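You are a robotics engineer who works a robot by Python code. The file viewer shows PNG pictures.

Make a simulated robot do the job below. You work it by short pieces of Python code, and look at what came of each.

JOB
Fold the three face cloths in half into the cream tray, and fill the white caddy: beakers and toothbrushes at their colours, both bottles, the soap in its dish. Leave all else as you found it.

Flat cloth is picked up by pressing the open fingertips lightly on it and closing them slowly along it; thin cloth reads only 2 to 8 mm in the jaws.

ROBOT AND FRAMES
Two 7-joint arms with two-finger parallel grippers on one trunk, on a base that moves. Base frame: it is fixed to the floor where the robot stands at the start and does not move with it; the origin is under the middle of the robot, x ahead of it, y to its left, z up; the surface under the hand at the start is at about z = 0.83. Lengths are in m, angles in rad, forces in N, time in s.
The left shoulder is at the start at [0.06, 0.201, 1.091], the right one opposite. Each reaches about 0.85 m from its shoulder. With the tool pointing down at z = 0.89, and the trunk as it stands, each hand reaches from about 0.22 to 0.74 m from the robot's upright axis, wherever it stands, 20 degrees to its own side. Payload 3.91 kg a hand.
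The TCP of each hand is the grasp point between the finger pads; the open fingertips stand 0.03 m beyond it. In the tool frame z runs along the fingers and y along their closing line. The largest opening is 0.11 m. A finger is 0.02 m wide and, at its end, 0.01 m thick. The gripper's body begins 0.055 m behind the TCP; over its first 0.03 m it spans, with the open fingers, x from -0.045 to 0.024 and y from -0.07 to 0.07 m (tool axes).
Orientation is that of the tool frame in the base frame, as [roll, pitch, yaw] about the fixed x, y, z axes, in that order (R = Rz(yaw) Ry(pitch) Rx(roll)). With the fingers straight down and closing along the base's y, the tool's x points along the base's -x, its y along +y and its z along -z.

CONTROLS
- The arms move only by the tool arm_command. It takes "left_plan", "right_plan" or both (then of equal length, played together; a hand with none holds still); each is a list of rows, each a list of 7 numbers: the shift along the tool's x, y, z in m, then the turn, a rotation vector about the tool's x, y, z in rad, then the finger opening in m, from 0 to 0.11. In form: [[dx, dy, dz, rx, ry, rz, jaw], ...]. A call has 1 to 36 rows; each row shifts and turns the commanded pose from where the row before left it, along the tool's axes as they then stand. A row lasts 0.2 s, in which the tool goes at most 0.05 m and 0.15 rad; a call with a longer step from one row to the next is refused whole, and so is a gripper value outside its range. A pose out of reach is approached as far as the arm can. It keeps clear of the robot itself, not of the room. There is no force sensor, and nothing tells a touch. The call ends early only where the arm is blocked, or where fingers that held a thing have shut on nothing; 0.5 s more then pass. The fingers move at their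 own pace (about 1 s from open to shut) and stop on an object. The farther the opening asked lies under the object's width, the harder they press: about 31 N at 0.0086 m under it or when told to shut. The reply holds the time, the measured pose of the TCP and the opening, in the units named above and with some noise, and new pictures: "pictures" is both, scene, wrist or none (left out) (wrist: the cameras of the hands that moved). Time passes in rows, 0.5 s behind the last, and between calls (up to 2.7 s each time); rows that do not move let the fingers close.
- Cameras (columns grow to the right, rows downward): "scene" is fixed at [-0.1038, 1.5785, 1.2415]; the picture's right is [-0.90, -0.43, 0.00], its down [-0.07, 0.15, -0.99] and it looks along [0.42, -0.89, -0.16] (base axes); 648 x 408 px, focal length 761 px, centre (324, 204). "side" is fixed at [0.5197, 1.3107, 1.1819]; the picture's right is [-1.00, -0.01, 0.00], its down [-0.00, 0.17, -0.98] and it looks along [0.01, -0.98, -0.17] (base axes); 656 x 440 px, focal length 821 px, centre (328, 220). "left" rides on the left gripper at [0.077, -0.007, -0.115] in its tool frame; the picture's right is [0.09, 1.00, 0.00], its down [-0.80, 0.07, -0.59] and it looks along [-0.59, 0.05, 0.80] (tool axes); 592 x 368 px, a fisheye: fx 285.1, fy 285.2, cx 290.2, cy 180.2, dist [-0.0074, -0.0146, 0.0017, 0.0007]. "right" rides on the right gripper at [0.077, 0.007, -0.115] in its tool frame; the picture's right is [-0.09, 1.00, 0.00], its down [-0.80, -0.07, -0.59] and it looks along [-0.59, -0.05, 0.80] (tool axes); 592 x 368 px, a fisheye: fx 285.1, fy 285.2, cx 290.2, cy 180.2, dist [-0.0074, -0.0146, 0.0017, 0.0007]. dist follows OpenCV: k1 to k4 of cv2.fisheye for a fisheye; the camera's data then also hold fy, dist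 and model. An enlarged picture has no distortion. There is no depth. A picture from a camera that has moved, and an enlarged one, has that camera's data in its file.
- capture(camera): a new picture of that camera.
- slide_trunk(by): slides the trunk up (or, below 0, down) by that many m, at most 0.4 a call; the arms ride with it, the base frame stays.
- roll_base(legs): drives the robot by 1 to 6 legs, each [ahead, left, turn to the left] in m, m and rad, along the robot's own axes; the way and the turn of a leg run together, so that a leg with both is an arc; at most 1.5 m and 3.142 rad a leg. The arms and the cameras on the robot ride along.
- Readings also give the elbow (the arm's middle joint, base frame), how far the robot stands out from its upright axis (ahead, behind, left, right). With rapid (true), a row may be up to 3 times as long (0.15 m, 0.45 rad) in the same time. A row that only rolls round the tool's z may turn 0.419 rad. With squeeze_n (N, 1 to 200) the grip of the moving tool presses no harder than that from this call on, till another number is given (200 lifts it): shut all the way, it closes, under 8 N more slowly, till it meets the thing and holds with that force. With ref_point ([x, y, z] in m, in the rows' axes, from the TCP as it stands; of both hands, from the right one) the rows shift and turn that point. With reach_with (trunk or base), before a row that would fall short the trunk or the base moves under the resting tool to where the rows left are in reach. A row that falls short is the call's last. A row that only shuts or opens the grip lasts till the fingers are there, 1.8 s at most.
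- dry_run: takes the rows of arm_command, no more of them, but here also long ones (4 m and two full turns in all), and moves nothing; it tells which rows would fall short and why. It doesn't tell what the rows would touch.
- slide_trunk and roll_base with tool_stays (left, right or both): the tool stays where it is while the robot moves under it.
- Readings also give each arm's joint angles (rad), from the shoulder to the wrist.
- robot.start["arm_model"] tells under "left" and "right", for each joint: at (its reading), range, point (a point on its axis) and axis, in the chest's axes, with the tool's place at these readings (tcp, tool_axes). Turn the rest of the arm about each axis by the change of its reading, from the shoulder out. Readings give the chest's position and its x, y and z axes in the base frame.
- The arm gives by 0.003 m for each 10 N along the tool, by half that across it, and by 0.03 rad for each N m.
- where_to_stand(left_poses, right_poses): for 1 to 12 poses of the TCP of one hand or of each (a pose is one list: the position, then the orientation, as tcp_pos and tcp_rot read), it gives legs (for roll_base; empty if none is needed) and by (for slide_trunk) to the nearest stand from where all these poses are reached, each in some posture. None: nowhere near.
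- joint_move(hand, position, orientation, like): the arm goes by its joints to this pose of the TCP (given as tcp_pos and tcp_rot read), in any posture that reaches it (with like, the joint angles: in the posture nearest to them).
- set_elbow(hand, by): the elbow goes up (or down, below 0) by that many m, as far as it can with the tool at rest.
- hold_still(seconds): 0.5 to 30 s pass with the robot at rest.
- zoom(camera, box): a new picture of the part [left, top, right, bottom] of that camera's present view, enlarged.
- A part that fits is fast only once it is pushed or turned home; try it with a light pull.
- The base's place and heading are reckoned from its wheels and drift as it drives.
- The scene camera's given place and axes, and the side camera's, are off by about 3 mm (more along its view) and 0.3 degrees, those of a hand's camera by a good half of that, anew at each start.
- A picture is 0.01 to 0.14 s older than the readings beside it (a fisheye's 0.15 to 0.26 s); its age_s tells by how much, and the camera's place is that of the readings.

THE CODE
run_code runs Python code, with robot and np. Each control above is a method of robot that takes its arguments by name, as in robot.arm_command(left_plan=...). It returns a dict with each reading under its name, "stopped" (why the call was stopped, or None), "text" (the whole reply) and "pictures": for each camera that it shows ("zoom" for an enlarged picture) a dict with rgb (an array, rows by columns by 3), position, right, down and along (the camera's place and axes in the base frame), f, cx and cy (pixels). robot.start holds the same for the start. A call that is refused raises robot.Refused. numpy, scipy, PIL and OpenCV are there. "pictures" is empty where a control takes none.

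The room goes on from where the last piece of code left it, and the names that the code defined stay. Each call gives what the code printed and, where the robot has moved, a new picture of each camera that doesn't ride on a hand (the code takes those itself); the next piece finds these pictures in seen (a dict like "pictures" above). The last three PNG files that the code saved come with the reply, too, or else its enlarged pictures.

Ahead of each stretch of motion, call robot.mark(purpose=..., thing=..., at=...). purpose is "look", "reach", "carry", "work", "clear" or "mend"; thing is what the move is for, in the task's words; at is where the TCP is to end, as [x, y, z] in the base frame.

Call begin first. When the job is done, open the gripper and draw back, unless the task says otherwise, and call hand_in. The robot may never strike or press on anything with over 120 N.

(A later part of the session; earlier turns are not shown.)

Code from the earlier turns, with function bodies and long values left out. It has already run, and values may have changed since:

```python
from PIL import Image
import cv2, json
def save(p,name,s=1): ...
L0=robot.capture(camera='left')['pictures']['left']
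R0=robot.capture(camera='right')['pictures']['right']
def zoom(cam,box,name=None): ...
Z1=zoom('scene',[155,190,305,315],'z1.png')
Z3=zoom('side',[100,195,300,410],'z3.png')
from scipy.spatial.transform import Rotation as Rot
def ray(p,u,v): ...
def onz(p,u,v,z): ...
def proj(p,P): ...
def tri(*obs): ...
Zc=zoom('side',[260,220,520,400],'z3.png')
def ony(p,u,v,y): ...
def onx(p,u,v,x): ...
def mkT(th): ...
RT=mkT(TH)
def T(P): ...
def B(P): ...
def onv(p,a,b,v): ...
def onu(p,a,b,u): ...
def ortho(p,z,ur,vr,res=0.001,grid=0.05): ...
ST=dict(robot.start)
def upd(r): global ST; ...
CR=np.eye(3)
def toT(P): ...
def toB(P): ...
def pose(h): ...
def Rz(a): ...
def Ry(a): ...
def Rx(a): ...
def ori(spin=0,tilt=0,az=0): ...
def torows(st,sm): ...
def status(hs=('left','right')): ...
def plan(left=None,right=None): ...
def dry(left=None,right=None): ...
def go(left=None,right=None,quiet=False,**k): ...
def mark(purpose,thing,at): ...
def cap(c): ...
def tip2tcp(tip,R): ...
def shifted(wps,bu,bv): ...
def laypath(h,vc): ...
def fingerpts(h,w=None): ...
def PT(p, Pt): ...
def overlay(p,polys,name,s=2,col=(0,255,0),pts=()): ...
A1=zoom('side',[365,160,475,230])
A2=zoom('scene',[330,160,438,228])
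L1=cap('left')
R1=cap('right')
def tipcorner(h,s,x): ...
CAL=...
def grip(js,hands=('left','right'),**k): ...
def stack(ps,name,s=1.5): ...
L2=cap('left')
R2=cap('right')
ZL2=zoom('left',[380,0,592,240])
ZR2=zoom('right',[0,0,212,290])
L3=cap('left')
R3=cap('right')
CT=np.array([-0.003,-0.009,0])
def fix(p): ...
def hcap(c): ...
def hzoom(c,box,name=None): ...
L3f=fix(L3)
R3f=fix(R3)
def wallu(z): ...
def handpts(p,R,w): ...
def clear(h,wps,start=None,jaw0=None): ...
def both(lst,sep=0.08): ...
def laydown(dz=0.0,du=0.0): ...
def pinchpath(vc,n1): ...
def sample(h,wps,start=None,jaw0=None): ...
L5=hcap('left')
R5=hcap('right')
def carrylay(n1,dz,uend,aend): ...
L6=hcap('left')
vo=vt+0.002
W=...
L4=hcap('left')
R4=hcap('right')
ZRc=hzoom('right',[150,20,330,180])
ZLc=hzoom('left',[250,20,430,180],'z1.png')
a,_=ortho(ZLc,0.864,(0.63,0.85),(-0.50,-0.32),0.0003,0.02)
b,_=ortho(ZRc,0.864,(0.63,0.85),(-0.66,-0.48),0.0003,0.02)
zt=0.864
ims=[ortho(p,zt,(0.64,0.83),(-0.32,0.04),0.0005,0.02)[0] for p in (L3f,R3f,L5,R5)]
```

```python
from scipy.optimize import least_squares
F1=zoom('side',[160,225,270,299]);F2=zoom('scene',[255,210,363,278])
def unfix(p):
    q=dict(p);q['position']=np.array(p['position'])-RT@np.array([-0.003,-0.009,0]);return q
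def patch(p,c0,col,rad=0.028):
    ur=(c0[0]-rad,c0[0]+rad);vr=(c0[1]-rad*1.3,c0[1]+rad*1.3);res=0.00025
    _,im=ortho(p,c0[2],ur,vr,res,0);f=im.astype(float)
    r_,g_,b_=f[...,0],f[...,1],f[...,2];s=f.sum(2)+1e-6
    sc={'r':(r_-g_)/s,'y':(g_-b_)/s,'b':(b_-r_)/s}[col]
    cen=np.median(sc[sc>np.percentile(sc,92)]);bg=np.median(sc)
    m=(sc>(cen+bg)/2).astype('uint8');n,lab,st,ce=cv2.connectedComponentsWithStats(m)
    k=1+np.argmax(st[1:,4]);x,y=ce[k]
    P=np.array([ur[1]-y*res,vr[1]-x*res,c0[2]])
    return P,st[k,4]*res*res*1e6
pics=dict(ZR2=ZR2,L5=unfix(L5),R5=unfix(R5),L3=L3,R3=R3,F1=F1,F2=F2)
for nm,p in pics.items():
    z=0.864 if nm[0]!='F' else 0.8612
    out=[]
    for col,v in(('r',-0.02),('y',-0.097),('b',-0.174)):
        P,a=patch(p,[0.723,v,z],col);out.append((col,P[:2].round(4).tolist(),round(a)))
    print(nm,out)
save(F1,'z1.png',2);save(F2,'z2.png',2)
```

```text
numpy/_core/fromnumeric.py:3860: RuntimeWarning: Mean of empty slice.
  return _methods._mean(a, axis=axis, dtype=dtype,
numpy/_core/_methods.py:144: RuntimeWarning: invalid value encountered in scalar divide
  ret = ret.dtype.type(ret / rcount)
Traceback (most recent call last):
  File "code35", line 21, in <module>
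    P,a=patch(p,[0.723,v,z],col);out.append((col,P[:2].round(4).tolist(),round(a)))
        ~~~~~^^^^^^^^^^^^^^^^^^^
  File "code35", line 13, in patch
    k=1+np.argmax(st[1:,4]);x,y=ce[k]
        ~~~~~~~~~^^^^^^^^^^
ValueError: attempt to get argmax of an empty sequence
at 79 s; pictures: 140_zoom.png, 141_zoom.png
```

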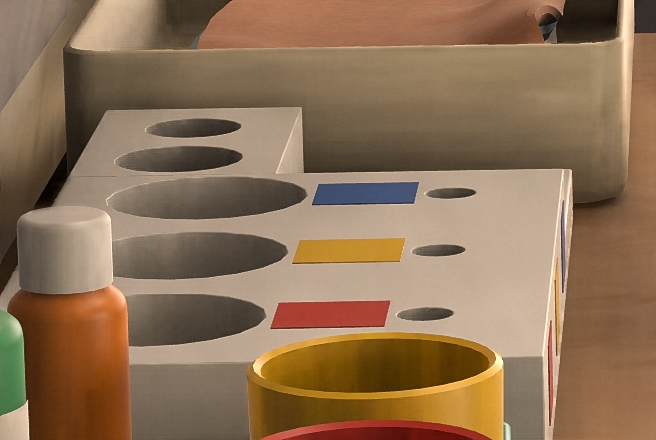

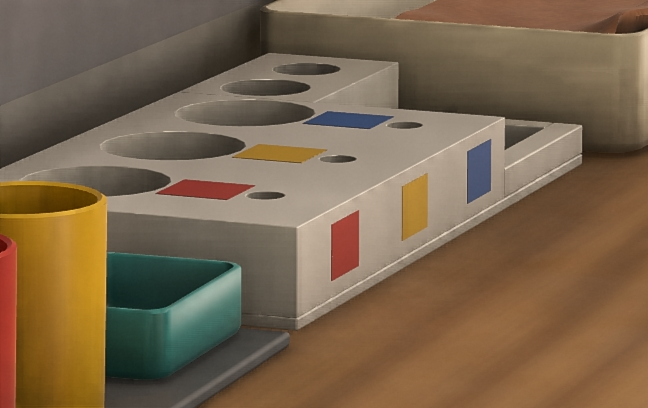

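```python
OBS=[]  # (name, cam, stand, pic, px, py, sigma_px)
def addo(n,cam,stand,p,a,b,s): OBS.append((n,cam,stand,p,float(a),float(b),s))
for nm,cam,stand,p,cols in [('ZR2','right',0,ZR2,'ry'),('L5','left',1,unfix(L5),'ryb'),('R5','right',1,unfix(R5),'yb'),('F1','side',0,F1,'ryb'),('F2','scene',0,F2,'ryb')]:
    z=0.864 if nm[0]!='F' else 0.8612
    for col,v in(('r',-0.02),('y',-0.097),('b',-0.174)):
        if col in cols:
            P,a=patch(p,[0.723,v,z],col);print(nm,col,P,round(a));q=PT(p,P);addo('p'+col,cam,stand,p,*q,0.3 if p.get('model')=='fisheye' else 0.7)
# cloth corners
for n,l in dict(wNL=[('left',L1,158/1.5,82/1.5),('left',L0,297,21.5),('right',R0,530,14.5),('side',Zc,536,354)],wFL=[('left',L1,709/1.5,139/1.5),('left',L0,290,192.5),('right',R0,509,162.5),('side',Zc,43,363)],
     wFR=[('right',R1,161/1.5,115/1.5),('right',R0,370,180),('side',Zc,53,222)],wNR=[('right',R1,480,83/1.5),('left',L0,107,37),('side',Zc,451,215)],
     bFL=[('right',R0,329.5,188.5),('left',L0,113.5,188),('side',Zc,42,198),('right',ZR2,511/1.6,426/1.6)],bNL=[('right',R0,309.5,5),('left',L0,77.5,50.5),('side',Zc,422,189),('right',ZR2,892/1.6,391/1.6)]).items():
    for cam,p,a,b in l: addo(n,cam,0,p,a,b,0.7 if p.get('model')=='fisheye' else 1.0)
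# caddy corners
addo('cNL','side',0,F1,541,357,1.5);addo('cNL','scene',0,F2,297,227,1);addo('cNL','right',0,ZR2,441/1.6,491/1.6,1.5)
addo('cNR','side',0,F1,570,170,1.5);addo('cNR','scene',0,F2,505,117,1)
addo('cS','side',0,F1,302,108,1);addo('cS','scene',0,F2,398,62,1)
addo('cFR','side',0,F1,107,110,1);addo('cFR','scene',0,F2,269,53,1);addo('cFR','right',1,unfix(R5),72/1.5,92/1.5,.8)
# caps and beaker rims
for n,l in dict(gcap=[('scene',Z1,261,112),('side',Z3,228,142),('left',ZL2,613/1.6,812/1.6),('right',ZR2,383/1.6,803/1.6)],ocap=[('scene',Z1,336,112),('side',Z3,268,135),('left',ZL2,501/1.6,874/1.6),('right',ZR2,362/1.6,737/1.6)]).items():
    for cam,p,a,b in l: addo(n,cam,0,p,a,b,1.5)
# fingertips (known points)
KN=[(P,'side' if p is CAL[0][1] else 'scene',0,p,a,b,2.0) for P,p,a,b in CAL]
def P0(h,x,y):
    p=T(robot.start[h+'_tcp_pos']);R=RT.T@Rot.from_euler('xyz',robot.start[h+'_tcp_rot']).as_matrix();return p+R@np.array([x,y,0.03])
KN+=[(P0('left',0,.065),'side',0,A1,953/2,695/2,2.),(P0('left',-.0105,-.055),'side',0,A1,716/2,507/2,2.),(P0('right',0,.065),'side',0,A1,250/2,411/2,2.),(P0('right',-.0105,-.055),'side',0,A1,131/2,294/2,2.)]
KN+=[(P0('left',.0105,-.055),'scene',0,A2,652/2,442/2,2.),(P0('right',.0105,-.055),'scene',0,A2,1051/2,290/2,2.)]
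CAMS=['side','scene','left','right']
def applyc(p,cam,x,stand=None):
    d=x[CAMS.index(cam)*6:][:6];q=dict(p);M=np.array([p['right'],p['down'],p['along']]).T
    q['position']=np.array(p['position'])+M@d[:3];M=M@Rot.from_rotvec(d[3:]).as_matrix()
    if stand==1:
        c=B([0.5,-0.3,0]);Rr=Rz(np.degrees(x[26]));q['position']=c+Rr@(q['position']-c)+B([x[24],x[25],0]);M=Rr@M
    q['right'],q['down'],q['along']=M.T;return q
names=sorted({o[0] for o in OBS})
X0=np.concatenate([np.zeros(28)]+[T(tri(*[(o[3],o[4],o[5]) for o in OBS if o[0]==n])[0]) for n in names])
def resid(x):
    r=[]
    for n,cam,st,p,a,b,s in OBS:
        r+=list((PT(applyc(p,cam,x,st),x[28+3*names.index(n):][:3])-[a,b])/s)
    for P,cam,st,p,a,b,s in KN:
        r+=list((PT(applyc(p,cam,x),P-[0,0,x[27]])-[a,b])/s)
    for i,k in enumerate([1,1,.55,.55]):
        r+=list(x[6*i:6*i+3]/(np.array([.003,.003,.005])*k))+list(x[6*i+3:6*i+6]/(0.004*k))
    r+=[x[24]/.01,x[25]/.01,x[26]/.01,x[27]/.001]
    return np.array(r)
sol=least_squares(resid,X0,x_scale=0.001,loss='soft_l1');XC=sol.x
print('rms',np.sqrt(np.mean(sol.fun**2)))
for i,c in enumerate(CAMS): print(c,XC[6*i:6*i+6])
print('stand',XC[24:27],'tip',XC[27])
for i,n in enumerate(names): print(n,XC[28+3*i:][:3])
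print([(o[0],o[1],sol.fun[2*i:2*i+2].round(1).tolist()) for i,o in enumerate(OBS) if np.abs(sol.fun[2*i:2*i+2]).max()>1.5])
print(sol.fun[2*len(OBS):][:2*len(KN)].round(1))
```

```text
ZR2 r [ 0.7203 -0.0186  0.864 ] 838
ZR2 y [ 0.7195 -0.0953  0.864 ] 860
L5 r [ 0.7271 -0.0155  0.864 ] 830
L5 y [ 0.7258 -0.0925  0.864 ] 826
L5 b [ 0.7246 -0.1693  0.864 ] 782
R5 y [ 0.7267 -0.0842  0.864 ] 789
R5 b [ 0.7254 -0.1613  0.864 ] 771
F1 r [ 0.7195 -0.0348  0.8612] 874
F1 y [ 0.7193 -0.1104  0.8612] 880
F1 b [ 0.7191 -0.1862  0.8612] 850
F2 r [ 0.719  -0.0314  0.8612] 845
F2 y [ 0.718  -0.1056  0.8612] 854
F2 b [ 0.717  -0.18    0.8612] 811
rms 0.8089947492427499
side [ 0.0037 -0.0033  0.0003  0.0002 -0.0002  0.0029]
scene [-0.0012 -0.0007  0.0078  0.0025 -0.0005 -0.0022]
left [-0.0002  0.0011  0.001  -0.0011 -0.     -0.0041]
right [ 0.0004 -0.001   0.0002  0.0029 -0.0005 -0.0015]
stand [-0.0037 -0.0053  0.0094] tip 0.00019267222060030746
bFL [ 0.6234 -0.0034  0.8335]
bNL [0.3755 0.0024 0.8357]
cFR [ 0.8061 -0.304   0.8686]
cNL [0.6578 0.0285 0.8689]
cNR [ 0.6545 -0.1951  0.8698]
cS [ 0.7432 -0.3024  0.8687]
gcap [0.7784 0.2334 0.9504]
ocap [0.7607 0.17   0.9404]
pb [ 0.7146 -0.169   0.8693]
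pr [ 0.715  -0.0186  0.8694]
py [ 0.7148 -0.0938  0.8693]
wFL [0.6242 0.3071 0.8351]
wFR [0.6174 0.0545 0.8341]
wNL [0.3762 0.3121 0.8349]
wNR [0.3681 0.0601 0.8345]
[('wFL', 'right', [-1.9, 0.8]), ('wNR', 'left', [-1.6, 0.2]), ('bFL', 'left', [2.0, 0.7]), ('bFL', 'right', [-0.6, -1.5]), ('cNL', 'right', [5.0, -0.9]), ('cFR', 'right', [-2.4, 0.3]), ('gcap', 'scene', [1.5, 0.4]), ('gcap', 'left', [0.3, 1.6]), ('gcap', 'right', [0.7, 1.6])]
[ 1.8 -0.3 -2.5  0.2 -1.6  0.   1.2  0.3 -1.5 -0.4 -1.  -0.2  1.4  0.3
 -0.6 -0.3  0.5  0.8 -0.3  0.   0.  -0.2  0.3 -0.3]
at 79 s; pictures: none, as the robot has not moved
```

```python
def setstand(du,dv,dth,c=np.array([0.5,-0.3,0])):
    global CR,CT
    CR=Rz(np.degrees(dth));CT=c-CR@c+np.array([du,dv,0])
setstand(*XC[24:27])
def calp(p,cam): return applyc(p,cam,XC)
def hcap(c): return fix(calp(cap(c),c))
def hzoom(c,box,name=None): return fix(calp(zoom(c,box,name),c))
def fzoom(c,box,name=None): return calp(zoom(c,box,name),c)
L5c=applyc(unfix(L5),'left',XC,1);R5c=applyc(unfix(R5),'right',XC,1);L6c=applyc(unfix(L6),'left',XC,1)
ZL2c=calp(ZL2,'left');ZR2c=calp(ZR2,'right');L2c=calp(L2,'left');R2c=calp(R2,'right')
Z1c=calp(Z1,'scene');Z3c=calp(Z3,'side');F1c=calp(F1,'side');F2c=calp(F2,'scene')
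zt=0.869
ims=[ortho(p,zt,(0.64,0.83),(-0.32,0.04),0.0005,0.02)[0] for p in (L5c,R5c,F1c,ZR2c)]
Image.fromarray(np.vstack([np.hstack(ims[:2]),np.hstack(ims[2:])])).save('o.png')
for n,a,b in [('blue',(311,228),(370,255)),('red',(367,199),(373,218)),('yel',(418,174),(375,187)),('ybrush top',(143,74),(186,118)),('bbrush top',(179,64),(195,101)),('rbrush top',(213,53),(204,87)),('ybrush bot',(149,297),(196,350)),('bbrush bot',(185,280),(208,324)),('rbrush bot',(218,264),(215,302))]:
    P,e=tri((Z1c,*a),(Z3c,*b));print(n,T(P),e)
ims=[ortho(p,0.91,(0.64,0.83),(0.04,0.40),0.0005,0.02)[0] for p in (ZL2c,ZR2c,Z3c,Z1c)]
Image.fromarray(np.vstack([np.hstack(ims[:2]),np.hstack(ims[2:])])).save('o2.png')
```

```text
blue [0.6837 0.3512 0.9113] [0.0001, 0.0001]
red [0.6864 0.2751 0.9117] [0.0, 0.0]
yel [0.6897 0.1978 0.911 ] [0.0, 0.0]
ybrush top [0.7779 0.3721 0.9966] [0.0007, 0.0007]
bbrush top [0.7802 0.329  0.9962] [0.0001, 0.0001]
rbrush top [0.7818 0.2872 0.9961] [0.0001, 0.0001]
ybrush bot [0.7781 0.3726 0.8666] [0.0004, 0.0004]
bbrush bot [0.7777 0.3331 0.8674] [0.0001, 0.0001]
rbrush bot [0.7802 0.2904 0.8666] [0.0003, 0.0003]
at 79 s; pictures: o.png, o2.png
```

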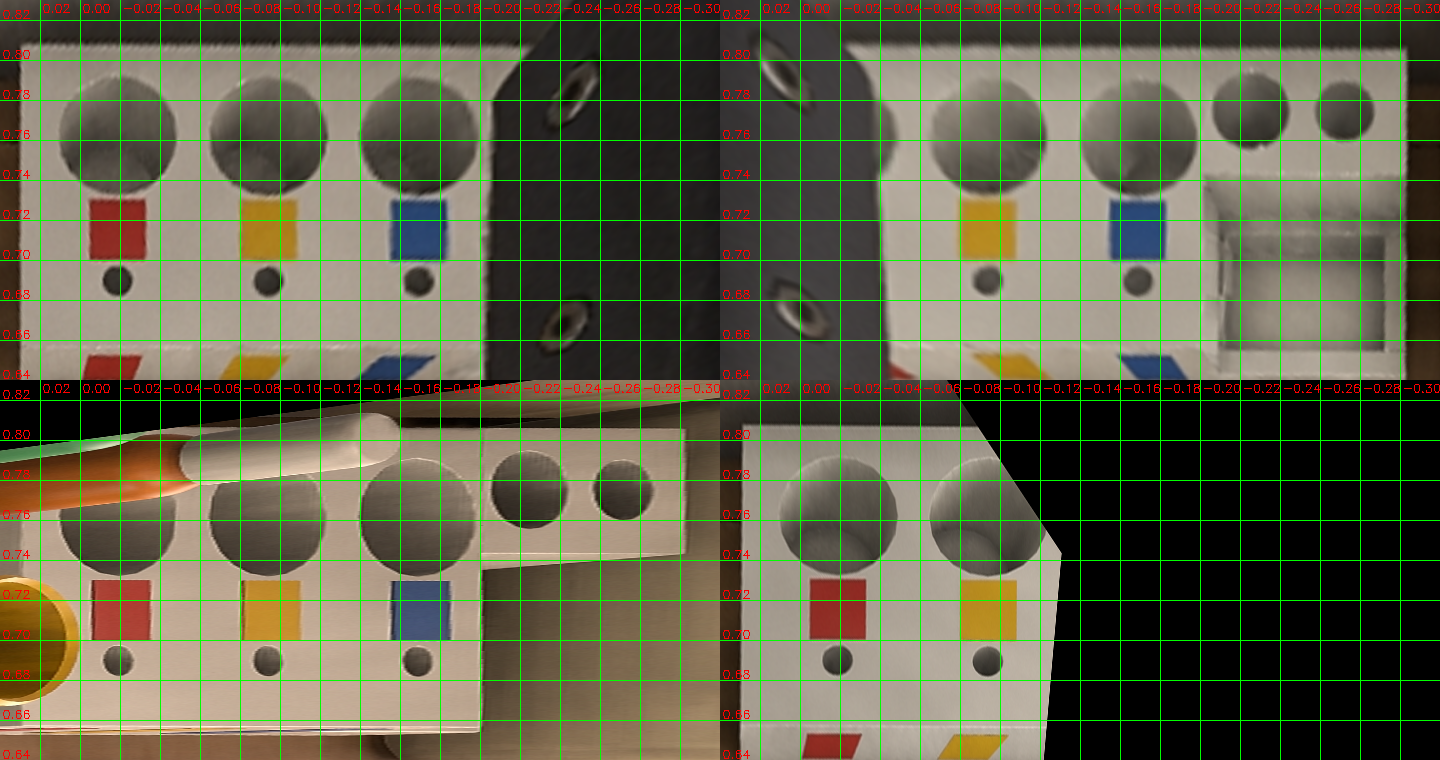

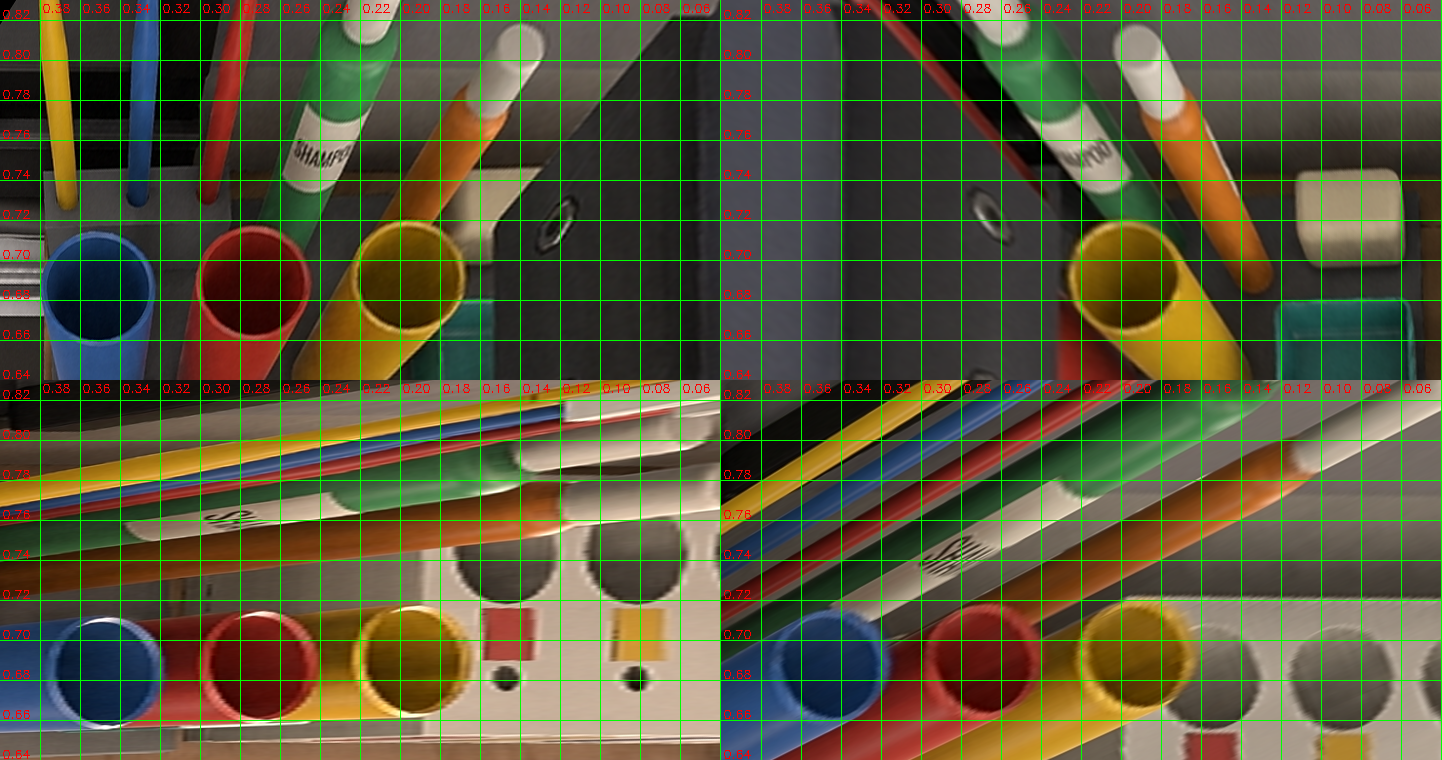

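```python
WELL={'red':np.array([0.762,-0.0188]),'yellow':np.array([0.762,-0.0938]),'blue':np.array([0.762,-0.1688])}
BEAK={'blue':np.array([0.684,0.351]),'red':np.array([0.6868,0.2745]),'yellow':np.array([0.690,0.1975])}
p,_=pose('left')
mark('reach','blue beaker',p+[0.015,0.30,0])
r=upd(robot.roll_base(legs=[[0.017,0.30,0.0]]))
status()
```

```text
left [ 0.648  -0.0822  0.9573] z [ 0.408  0.007 -0.913] y [0.913 0.01  0.408] grip 0.0298 q [-0.07, 0.988, 0.478, 1.363, -1.204, 0.904, -0.524] elbow [0.367 0.126 1.272]
right [ 0.6494 -0.2634  0.9578] z [ 0.408  0.004 -0.913] y [-0.913 -0.008 -0.408] grip 0.0304 q [0.065, 0.829, 0.339, 1.473, -1.038, 0.728, -0.771] elbow [ 0.336 -0.415  1.3  ]
base [0.0399, -0.1061, 0.079] chest [0.0445, -0.1084, 1.0904] t 81.7
at 82 s; pictures: scene, side
```

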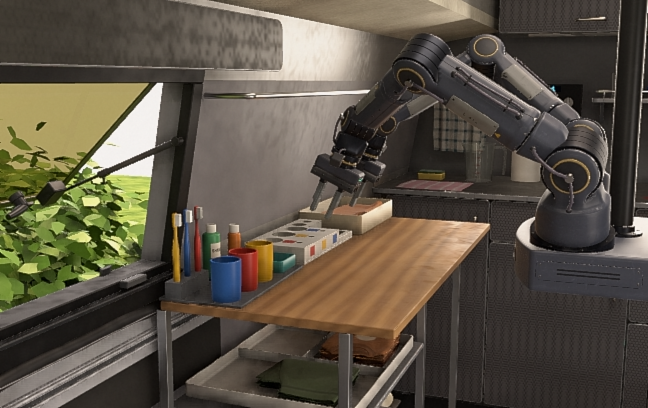

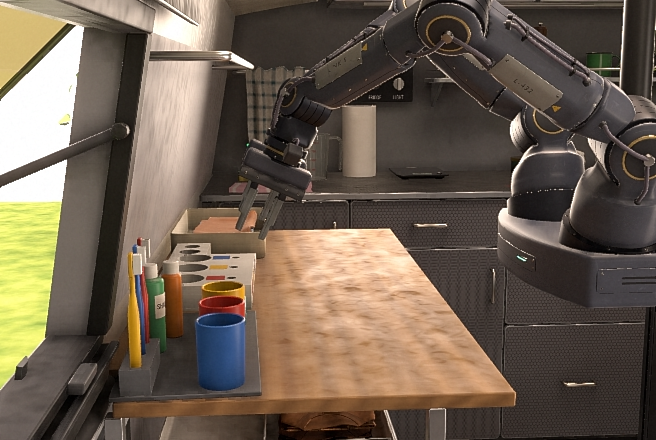

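```python
L7=hcap('left');R7=hcap('right');stack([L7,R7],'z3.png')
PATCH={'r':np.array([0.715,-0.0186,0.8693]),'y':np.array([0.7148,-0.0938,0.8693]),'b':np.array([0.7146,-0.169,0.8693])}
ZL7=hzoom('left',[300,0,480,200],'z1.png');ZR7=hzoom('right',[130,20,330,240],'z2.png')
for nm,p in(('L',L7),('R',R7),('ZL',ZL7),('ZR',ZR7)):
    for c,P0_ in PATCH.items():
        try:
            P,a=patch(p,P0_,c);print(nm,c,(P-P0_)[:2],round(a))
        except Exception as e: print(nm,c,'none')
```

```text
L r [-0.0004 -0.0038] 812
L y [-0.001  -0.0031] 762
L b [-0.0011 -0.0041] 737
R r [0.0162 0.0183] 162
R y [ 0.0151 -0.0312] 309
R b [-0.0004 -0.0027] 739
ZL r [-0.0002 -0.0037] 848
ZL y [-0.0007 -0.0033] 799
ZL b [-0.001  -0.0046] 784
ZR r none
ZR y [ 0.0154 -0.0315] 284
ZR b [-0.0009 -0.0023] 791
at 82 s; pictures: z3.png, z1.png, z2.png
```

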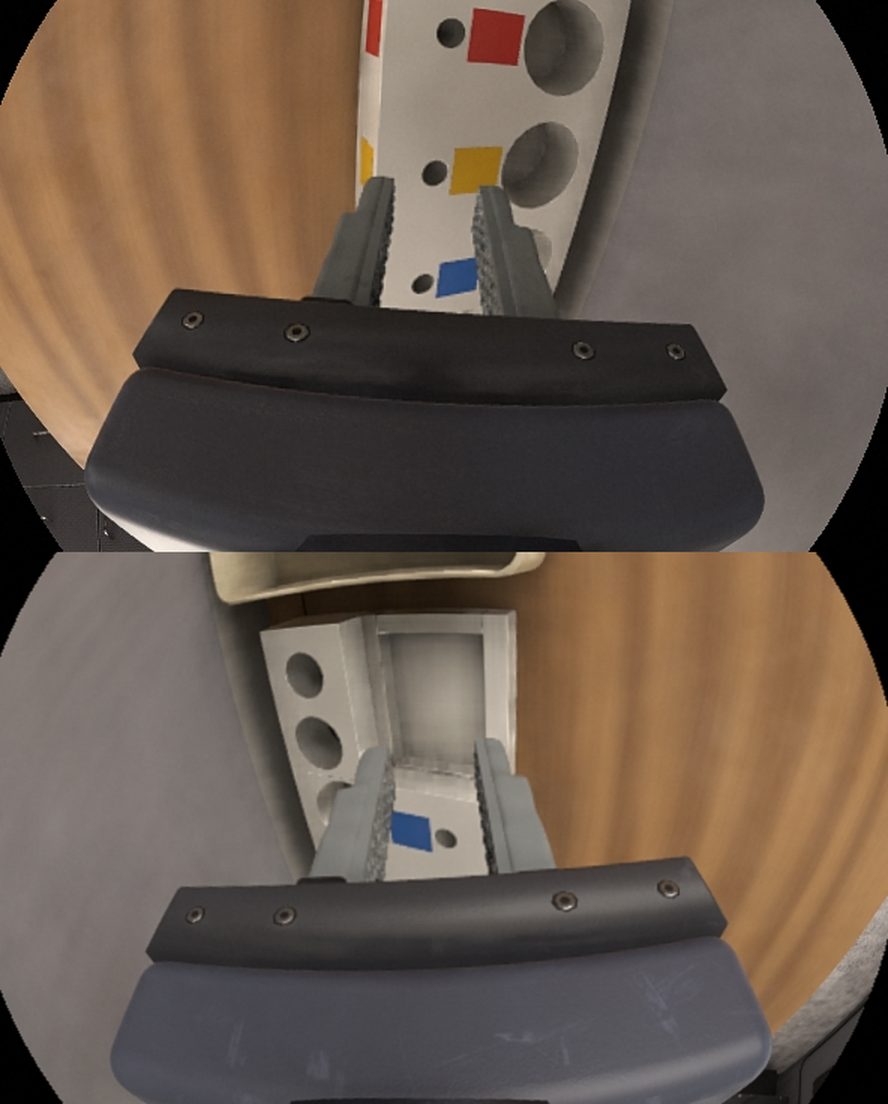

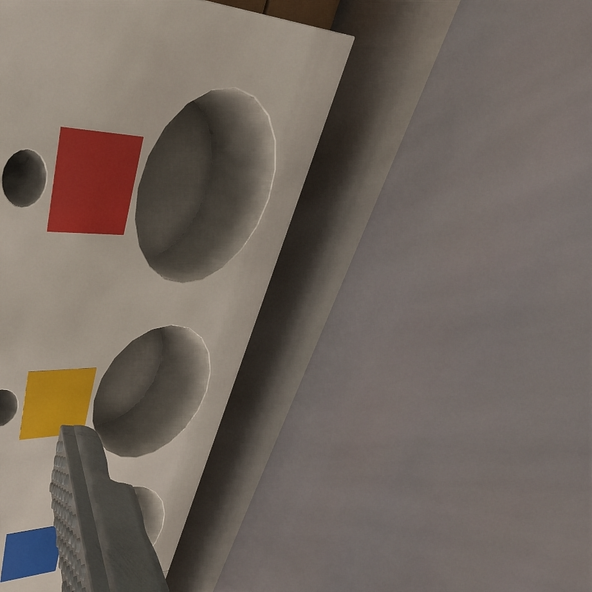

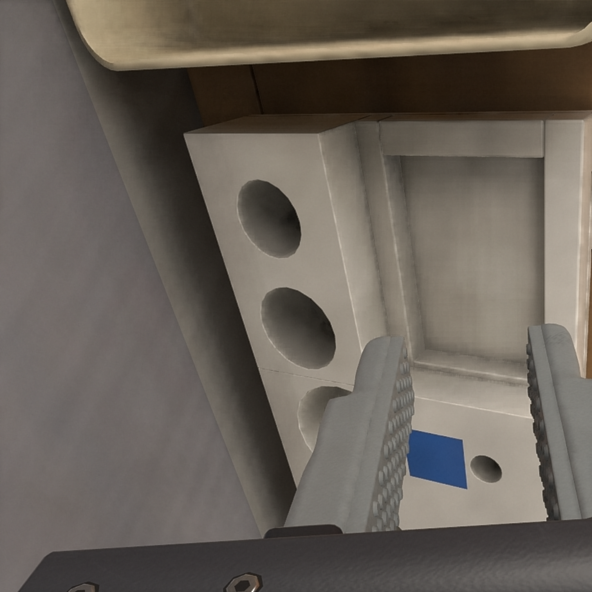

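```python
def shiftpic(p,d):
    q=dict(p);q['position']=np.array(p['position'])+B(d);return q
d=np.array([0.0005,0.0034,0]);CT=CT+d
ZR7=shiftpic(ZR7,d);ZL7=shiftpic(ZL7,d);L7=shiftpic(L7,d);R7=shiftpic(R7,d)
P,e=tri((ZR7,584,121),(F2c,582,125));print('low corner',T(P),e)
P,e=tri((ZR7,544,157),(F2c,551,124));print('inner',T(P),e)
print(onu(F2c,582,125,0.6555),onu(F2c,582,156,0.6555),onu(F2c,582,163,0.6555))
a=ortho(ZR7,0.8505,(0.64,0.78),(-0.32,-0.18),0.00025,0.01)[0];b=ortho(R5c,0.8505,(0.64,0.78),(-0.32,-0.18),0.00025,0.01)[0]
Image.fromarray(np.hstack([a,b])).save('o.png')
a=ortho(ZR2c,0.861,(0.65,0.83),(0.03,0.17),0.00025,0.01)[0];b=ortho(ZR2c,0.855,(0.65,0.83),(0.03,0.17),0.00025,0.01)[0]
Image.fromarray(np.hstack([a,b])).save('o2.png')
```

```text
low corner [ 0.6561 -0.3023  0.8463] [0.0003, 0.0003]
inner [ 0.668  -0.2922  0.8481] [0.0006, 0.0006]
[ 0.6555 -0.2996  0.8469] [ 0.6555 -0.2999  0.8329] [ 0.6555 -0.3     0.8298]
at 82 s; pictures: o.png, o2.png
```

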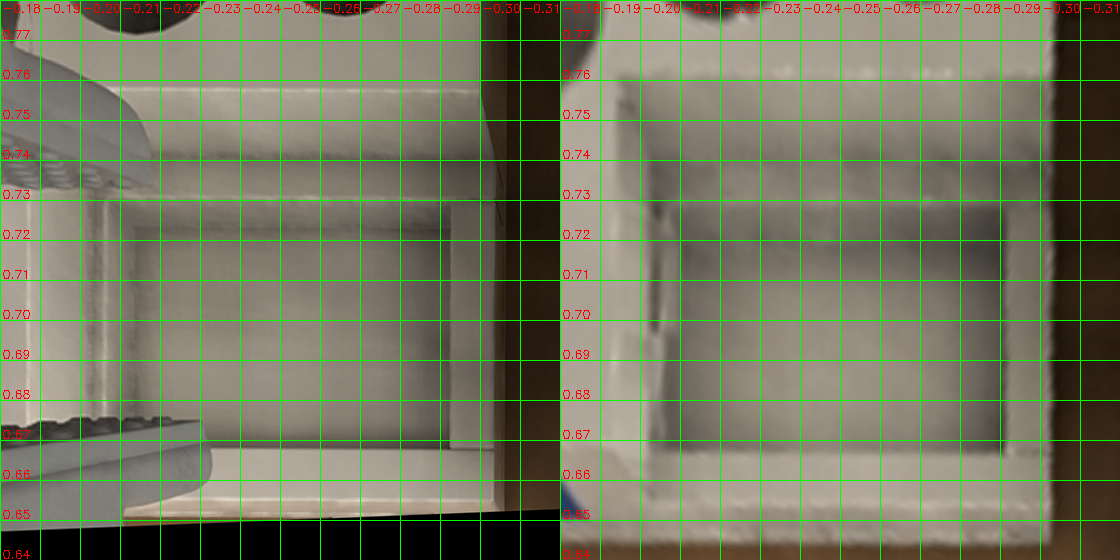

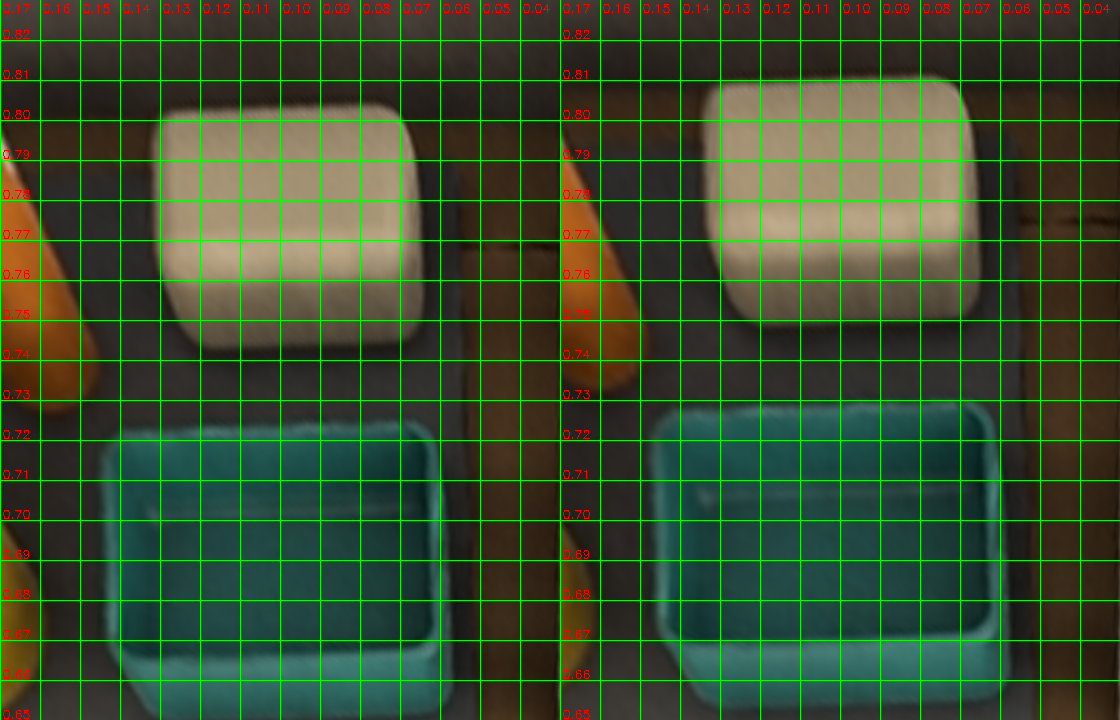

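```python
RB=ori(0,45)
def tcpfor(G,R,tipback=0.014): return np.array(G,float)-(0.03-tipback)*R[:,2]
G=np.array([*BEAK['blue'],0.893]);g=tcpfor(G,RB)
wl=[([0.59,0.14,0.975],ori(-45,35),0.05,7),(g-0.055*RB[:,2],RB,0.066,7)]
wr=[([0.52,-0.33,0.99],ori(90,12),0.03,7),([0.42,-0.40,1.0],ori(90,0),0.03,7)]
clear('left',wl);rr=dry(wl,wr)
if 'every row' in rr['text']:
    mark('reach','blue beaker',wl[-1][0])
    r=go(wl,wr)
```

```text
left wall clearance 0.129 (row 0), rail 0.078 (row 0)
every row is in reach
left [0.6347 0.3507 0.9428] z [ 0.703 -0.005 -0.711] y [ 0.006  1.    -0.001] grip 0.0669 q [0.946, 0.766, 0.616, 1.471, -0.805, 0.234, -0.093] elbow [0.223 0.346 1.254]
right [ 0.42   -0.399   1.0005] z [ 0.    -0.002 -1.   ] y [-1.    -0.004 -0.   ] grip 0.0304 q [0.494, 0.276, 0.447, 1.974, -0.576, 0.976, -1.293] elbow [ 0.17  -0.472  1.381]
base [0.0399, -0.1061, 0.079] chest [0.0433, -0.1078, 1.09] t 86.0
at 86 s; pictures: scene, side
```

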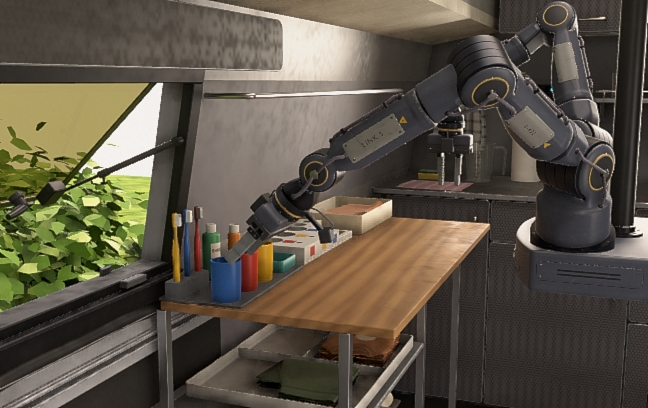

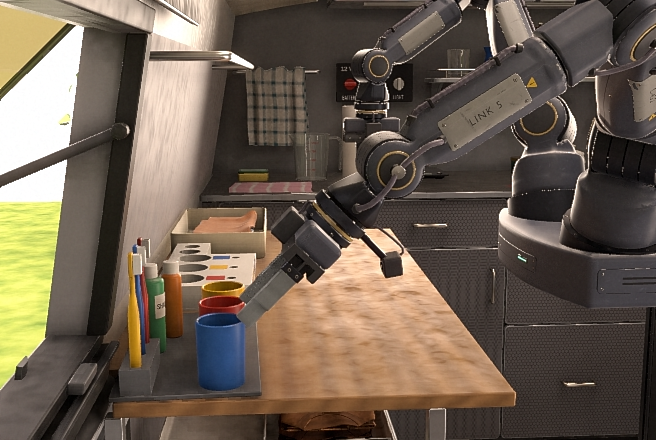

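```python
def circ(c,r,z,n=48): return [[c[0]+r*np.cos(a),c[1]+r*np.sin(a),z] for a in np.linspace(0,2*np.pi,n,endpoint=False)]
def fingerpts(h,w=None):
    p,R=pose(h);w=ST[h+'_grip_width'] if w is None else w
    return [[p+R@np.array([x,s*(w/2+t),0.03]) for x,t in[(-.0105,0),(.0105,0),(.0105,.0105),(-.0105,.0105)]] for s in(1,-1)]
HZ=hzoom('left',[160,20,420,230])
pol=[circ(BEAK[c],0.02725,z) for c in BEAK for z in(0.9115,0.835)]+fingerpts('left')
overlay(HZ,pol,'z1.png',1.6)
A=fzoom('side',[180,270,300,400]);overlay(A,pol,'z2.png',2)
A=fzoom('scene',[195,220,303,310]);overlay(A,pol,'z3.png',2)
```

```text
at 86 s; pictures: z1.png, z2.png, z3.png
```

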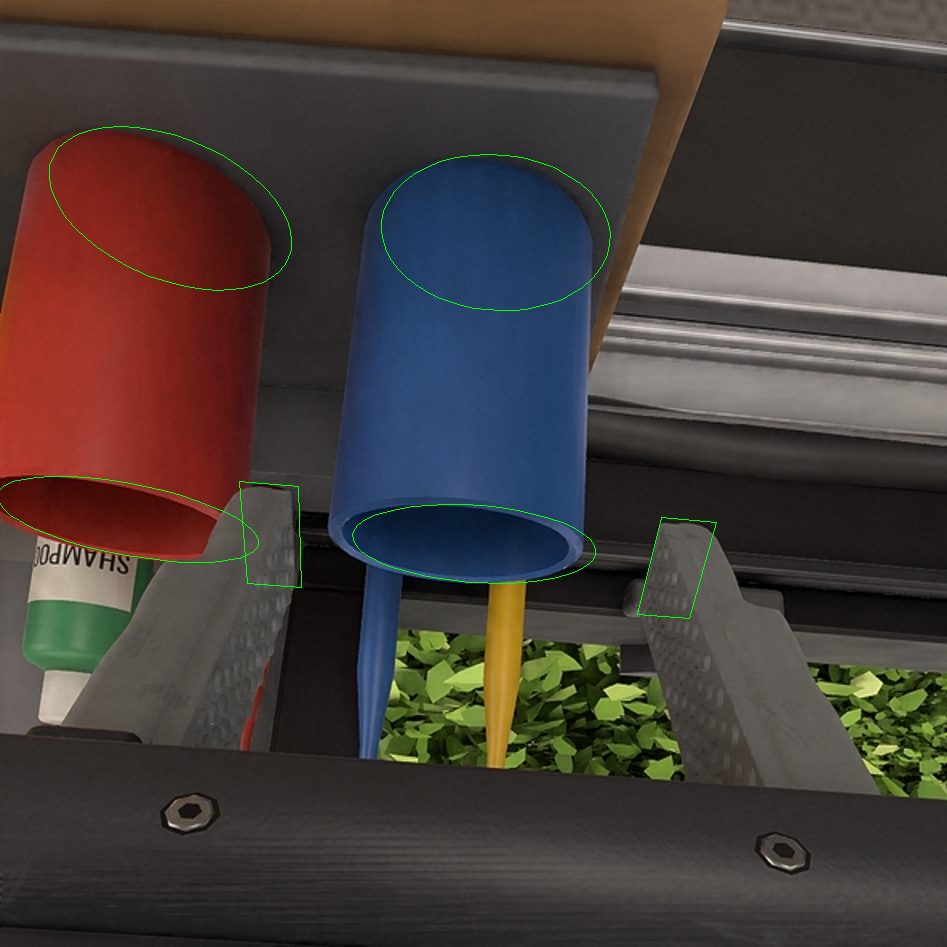

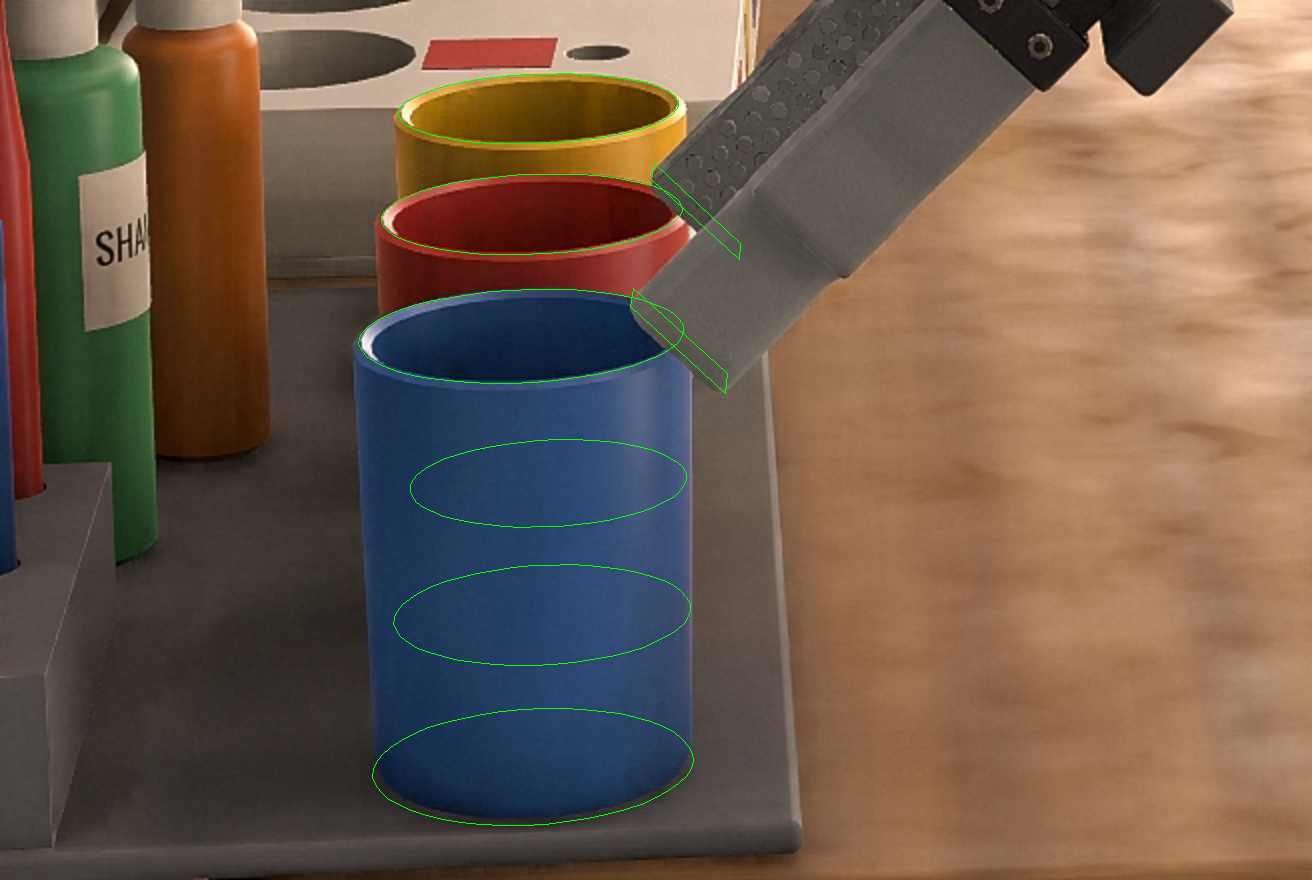

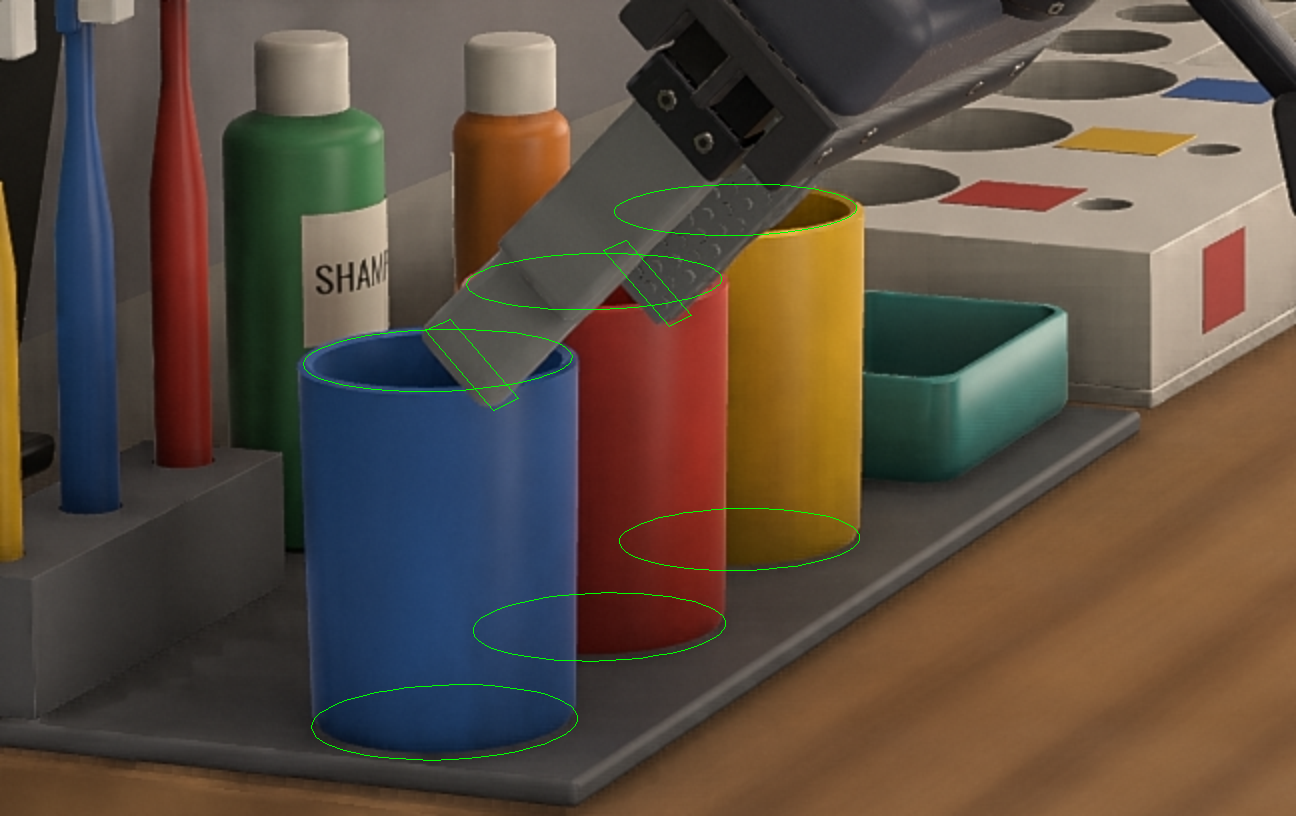

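```python
def colmask(im,col):
    f=im.astype(float);r_,g_,b_=f[...,0],f[...,1],f[...,2];s=f.sum(2)+1e-6
    if col=='blue': return (b_-r_)/s>0.13
    if col=='red': return ((r_-g_)/s>0.3)&(g_/(r_+1)<0.42)
    if col=='yellow': return ((g_-b_)/s>0.22)&(g_/(r_+1)>0.58)
    if col=='green': return (g_-r_)/s>0.1
    if col=='orange': return ((r_-b_)/s>0.4)&(g_/(r_+1)>0.3)&(g_/(r_+1)<0.62)
def slab(p,c,z,half,res=0.0001):
    # sample the picture along a horizontal line through c, square to the view
    o=T(p['position']);d=np.array([c[0]-o[0],c[1]-o[1],0]);D=np.linalg.norm(d);d/=D;n=np.array([-d[1],d[0],0])
    s=np.arange(-half,half,res);P=np.array([c[0],c[1],z])+s[:,None]*n
    q=(PT(p,P)-0.5).astype('float32')
    im=cv2.remap(np.asarray(p['rgb']).astype('uint8'),q[None,:,0],q[None,:,1],cv2.INTER_LINEAR)
    return s,im,n,D
def sil(p,c,zs,col,half=0.04):
    out=[]
    for z in zs:
        s,im,n,D=slab(p,c,z,half);m=colmask(im,col)[0].astype('uint8')
        m=cv2.morphologyEx(m[None],cv2.MORPH_CLOSE,np.ones((1,25),'uint8'))[0]
        e=np.flatnonzero(np.diff(np.r_[0,m,0]))
        if len(e)==0: print('  z',z,'none');continue
        segs=e.reshape(-1,2);k=np.argmax((segs[:,1]-segs[:,0])-0.5*np.abs(segs.mean(1)-len(s)/2));a,b=s[segs[k,0]],s[segs[k,1]-1]
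        mid=(a+b)/2;w=(b-a)*np.cos(np.arctan((b-a)/2/D))
        print('  z %.3f centre'%z,(np.array(c[:2])+mid*n[:2]).round(4),'off %.4f width %.4f'%(mid,w));out.append(np.array(c[:2])+mid*n[:2])
    return np.array(out)
print('hand');sil(HZ,BEAK['blue'],[0.85,0.87,0.89],'blue')
print('hand red');sil(hcap('left'),BEAK['red'],[0.85,0.87,0.89],'red')
print('side');sil(fzoom('side',[180,270,300,400]),BEAK['blue'],[0.845,0.865,0.885],'blue')
print('scene');sil(A,BEAK['blue'],[0.845,0.865,0.885],'blue')
```

```text
hand
  z 0.850 centre [0.6841 0.347 ] off -0.0040 width 0.0537
  z 0.870 centre [0.6841 0.3468] off -0.0042 width 0.0547
  z 0.890 centre [0.6841 0.347 ] off -0.0040 width 0.0565
hand red
  z 0.850 centre [0.6851 0.2701] off -0.0047 width 0.0516
  z 0.870 centre [0.6852 0.2701] off -0.0046 width 0.0526
  z 0.890 centre [0.6852 0.2702] off -0.0045 width 0.0536
side
  z 0.845 centre [0.684 0.351] off 0.0000 width 0.0534
  z 0.865 centre [0.6842 0.351 ] off 0.0003 width 0.0541
  z 0.885 centre [0.6842 0.351 ] off 0.0003 width 0.0549
scene
  z 0.845 centre [0.684 0.351] off 0.0001 width 0.0535
  z 0.865 centre [0.6843 0.3512] off 0.0004 width 0.0541
  z 0.885 centre [0.6845 0.3513] off 0.0006 width 0.0554
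at 86 s; pictures: 155_zoom.png
```

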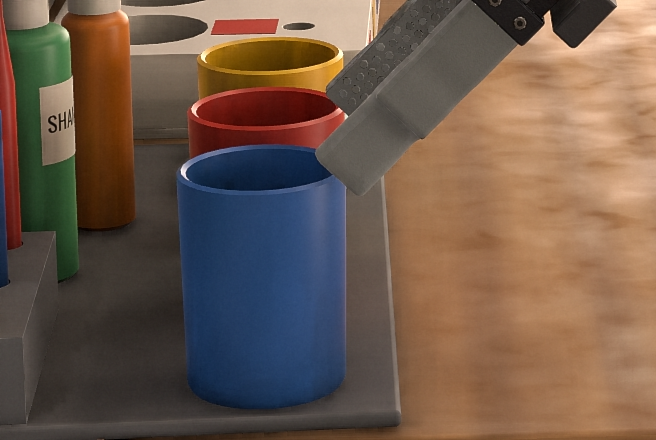

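```python
G=np.array([0.6843,0.347,0.893]);g=tcpfor(G,RB)
mark('reach','blue beaker',g)
r=go([(g-0.03*RB[:,2],RB,0.066,2),(g,RB,0.066,3)])
r=grip([0.0],('left',),squeeze_n=12)
HZ=hzoom('left',[160,20,420,230],'z1.png');A=fzoom('side',[180,270,300,400],'z2.png')
```

```text
left [0.673  0.3468 0.9045] z [ 0.71   0.004 -0.705] y [-0.004  1.     0.001] grip 0.0669 q [0.834, 0.899, 0.524, 1.326, -0.829, 0.204, -0.065] elbow [0.264 0.341 1.221]
base [0.0399, -0.1061, 0.079] chest [0.0435, -0.1078, 1.09] t 87.4
left [0.673  0.347  0.9045] z [ 0.711  0.002 -0.703] y [-0.002  1.     0.001] grip 0.0562 q [0.836, 0.901, 0.527, 1.328, -0.829, 0.201, -0.066] elbow [0.264 0.341 1.22 ]
base [0.0399, -0.1061, 0.079] chest [0.0435, -0.1078, 1.09] t 88.6
at 89 s; pictures: scene, side, z1.png, z2.png
```

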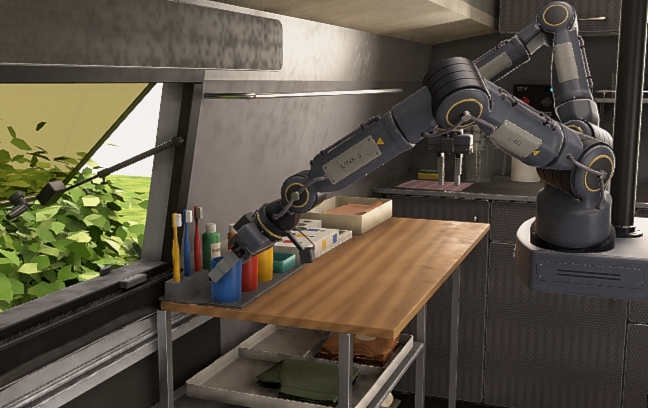

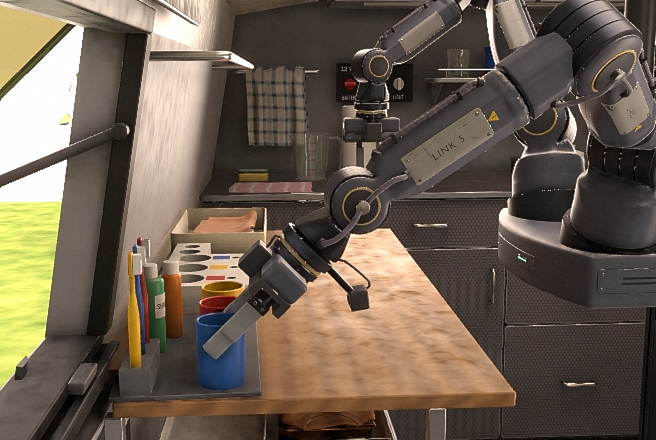

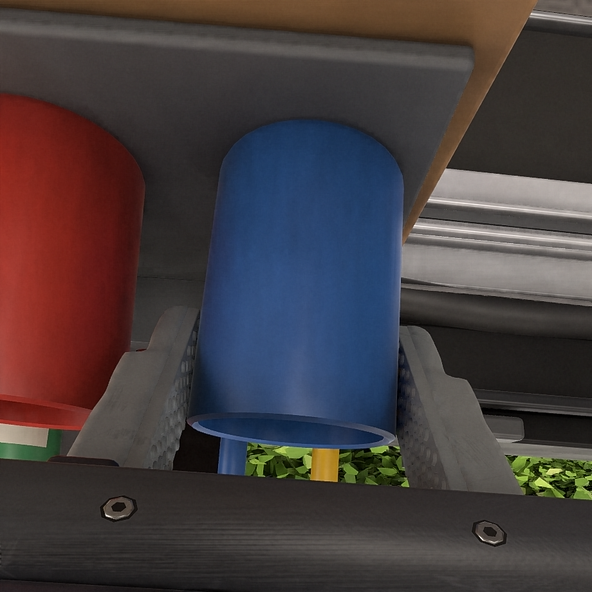

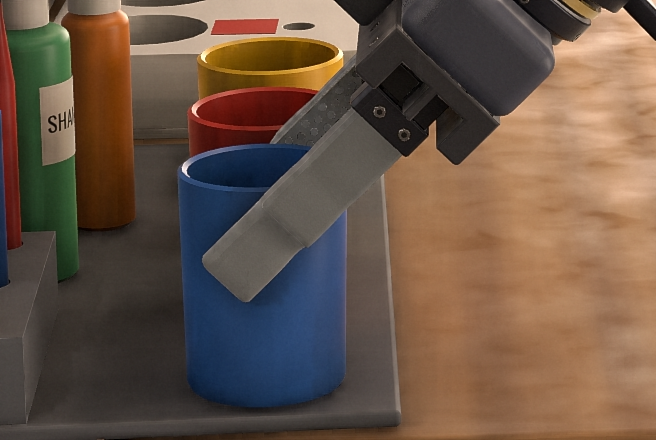

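```python
def gp(lst,R,tipback=0.014): return [(tcpfor(p,R,tipback),R,j,n) for p,j,n in lst]
w=WELL['blue']
wl=gp([([0.676,0.347,0.915],0,2),([0.615,0.325,0.938],0,3),([0.615,0.14,0.946],0,5),([0.70,-0.10,0.948],0,7),([w[0],w[1],0.934],0,5)],RB)
clear('left',wl);rr=dry(wl)
if 'every row' in rr['text']:
    mark('carry','blue beaker',wl[-1][0]);r=go(wl)
```

```text
left wall clearance 0.051 (row 21), rail 0.077 (row 21)
every row is in reach
left [ 0.752  -0.168   0.9455] z [ 0.706  0.001 -0.708] y [-0.003  1.    -0.003] grip 0.0562 q [-0.759, 1.395, -0.801, 0.967, 0.143, 0.38, 0.515] elbow [ 0.328 -0.11   1.226]
base [0.0399, -0.1061, 0.079] chest [0.0439, -0.1096, 1.0911] t 94.1
at 94 s; pictures: scene, side
```

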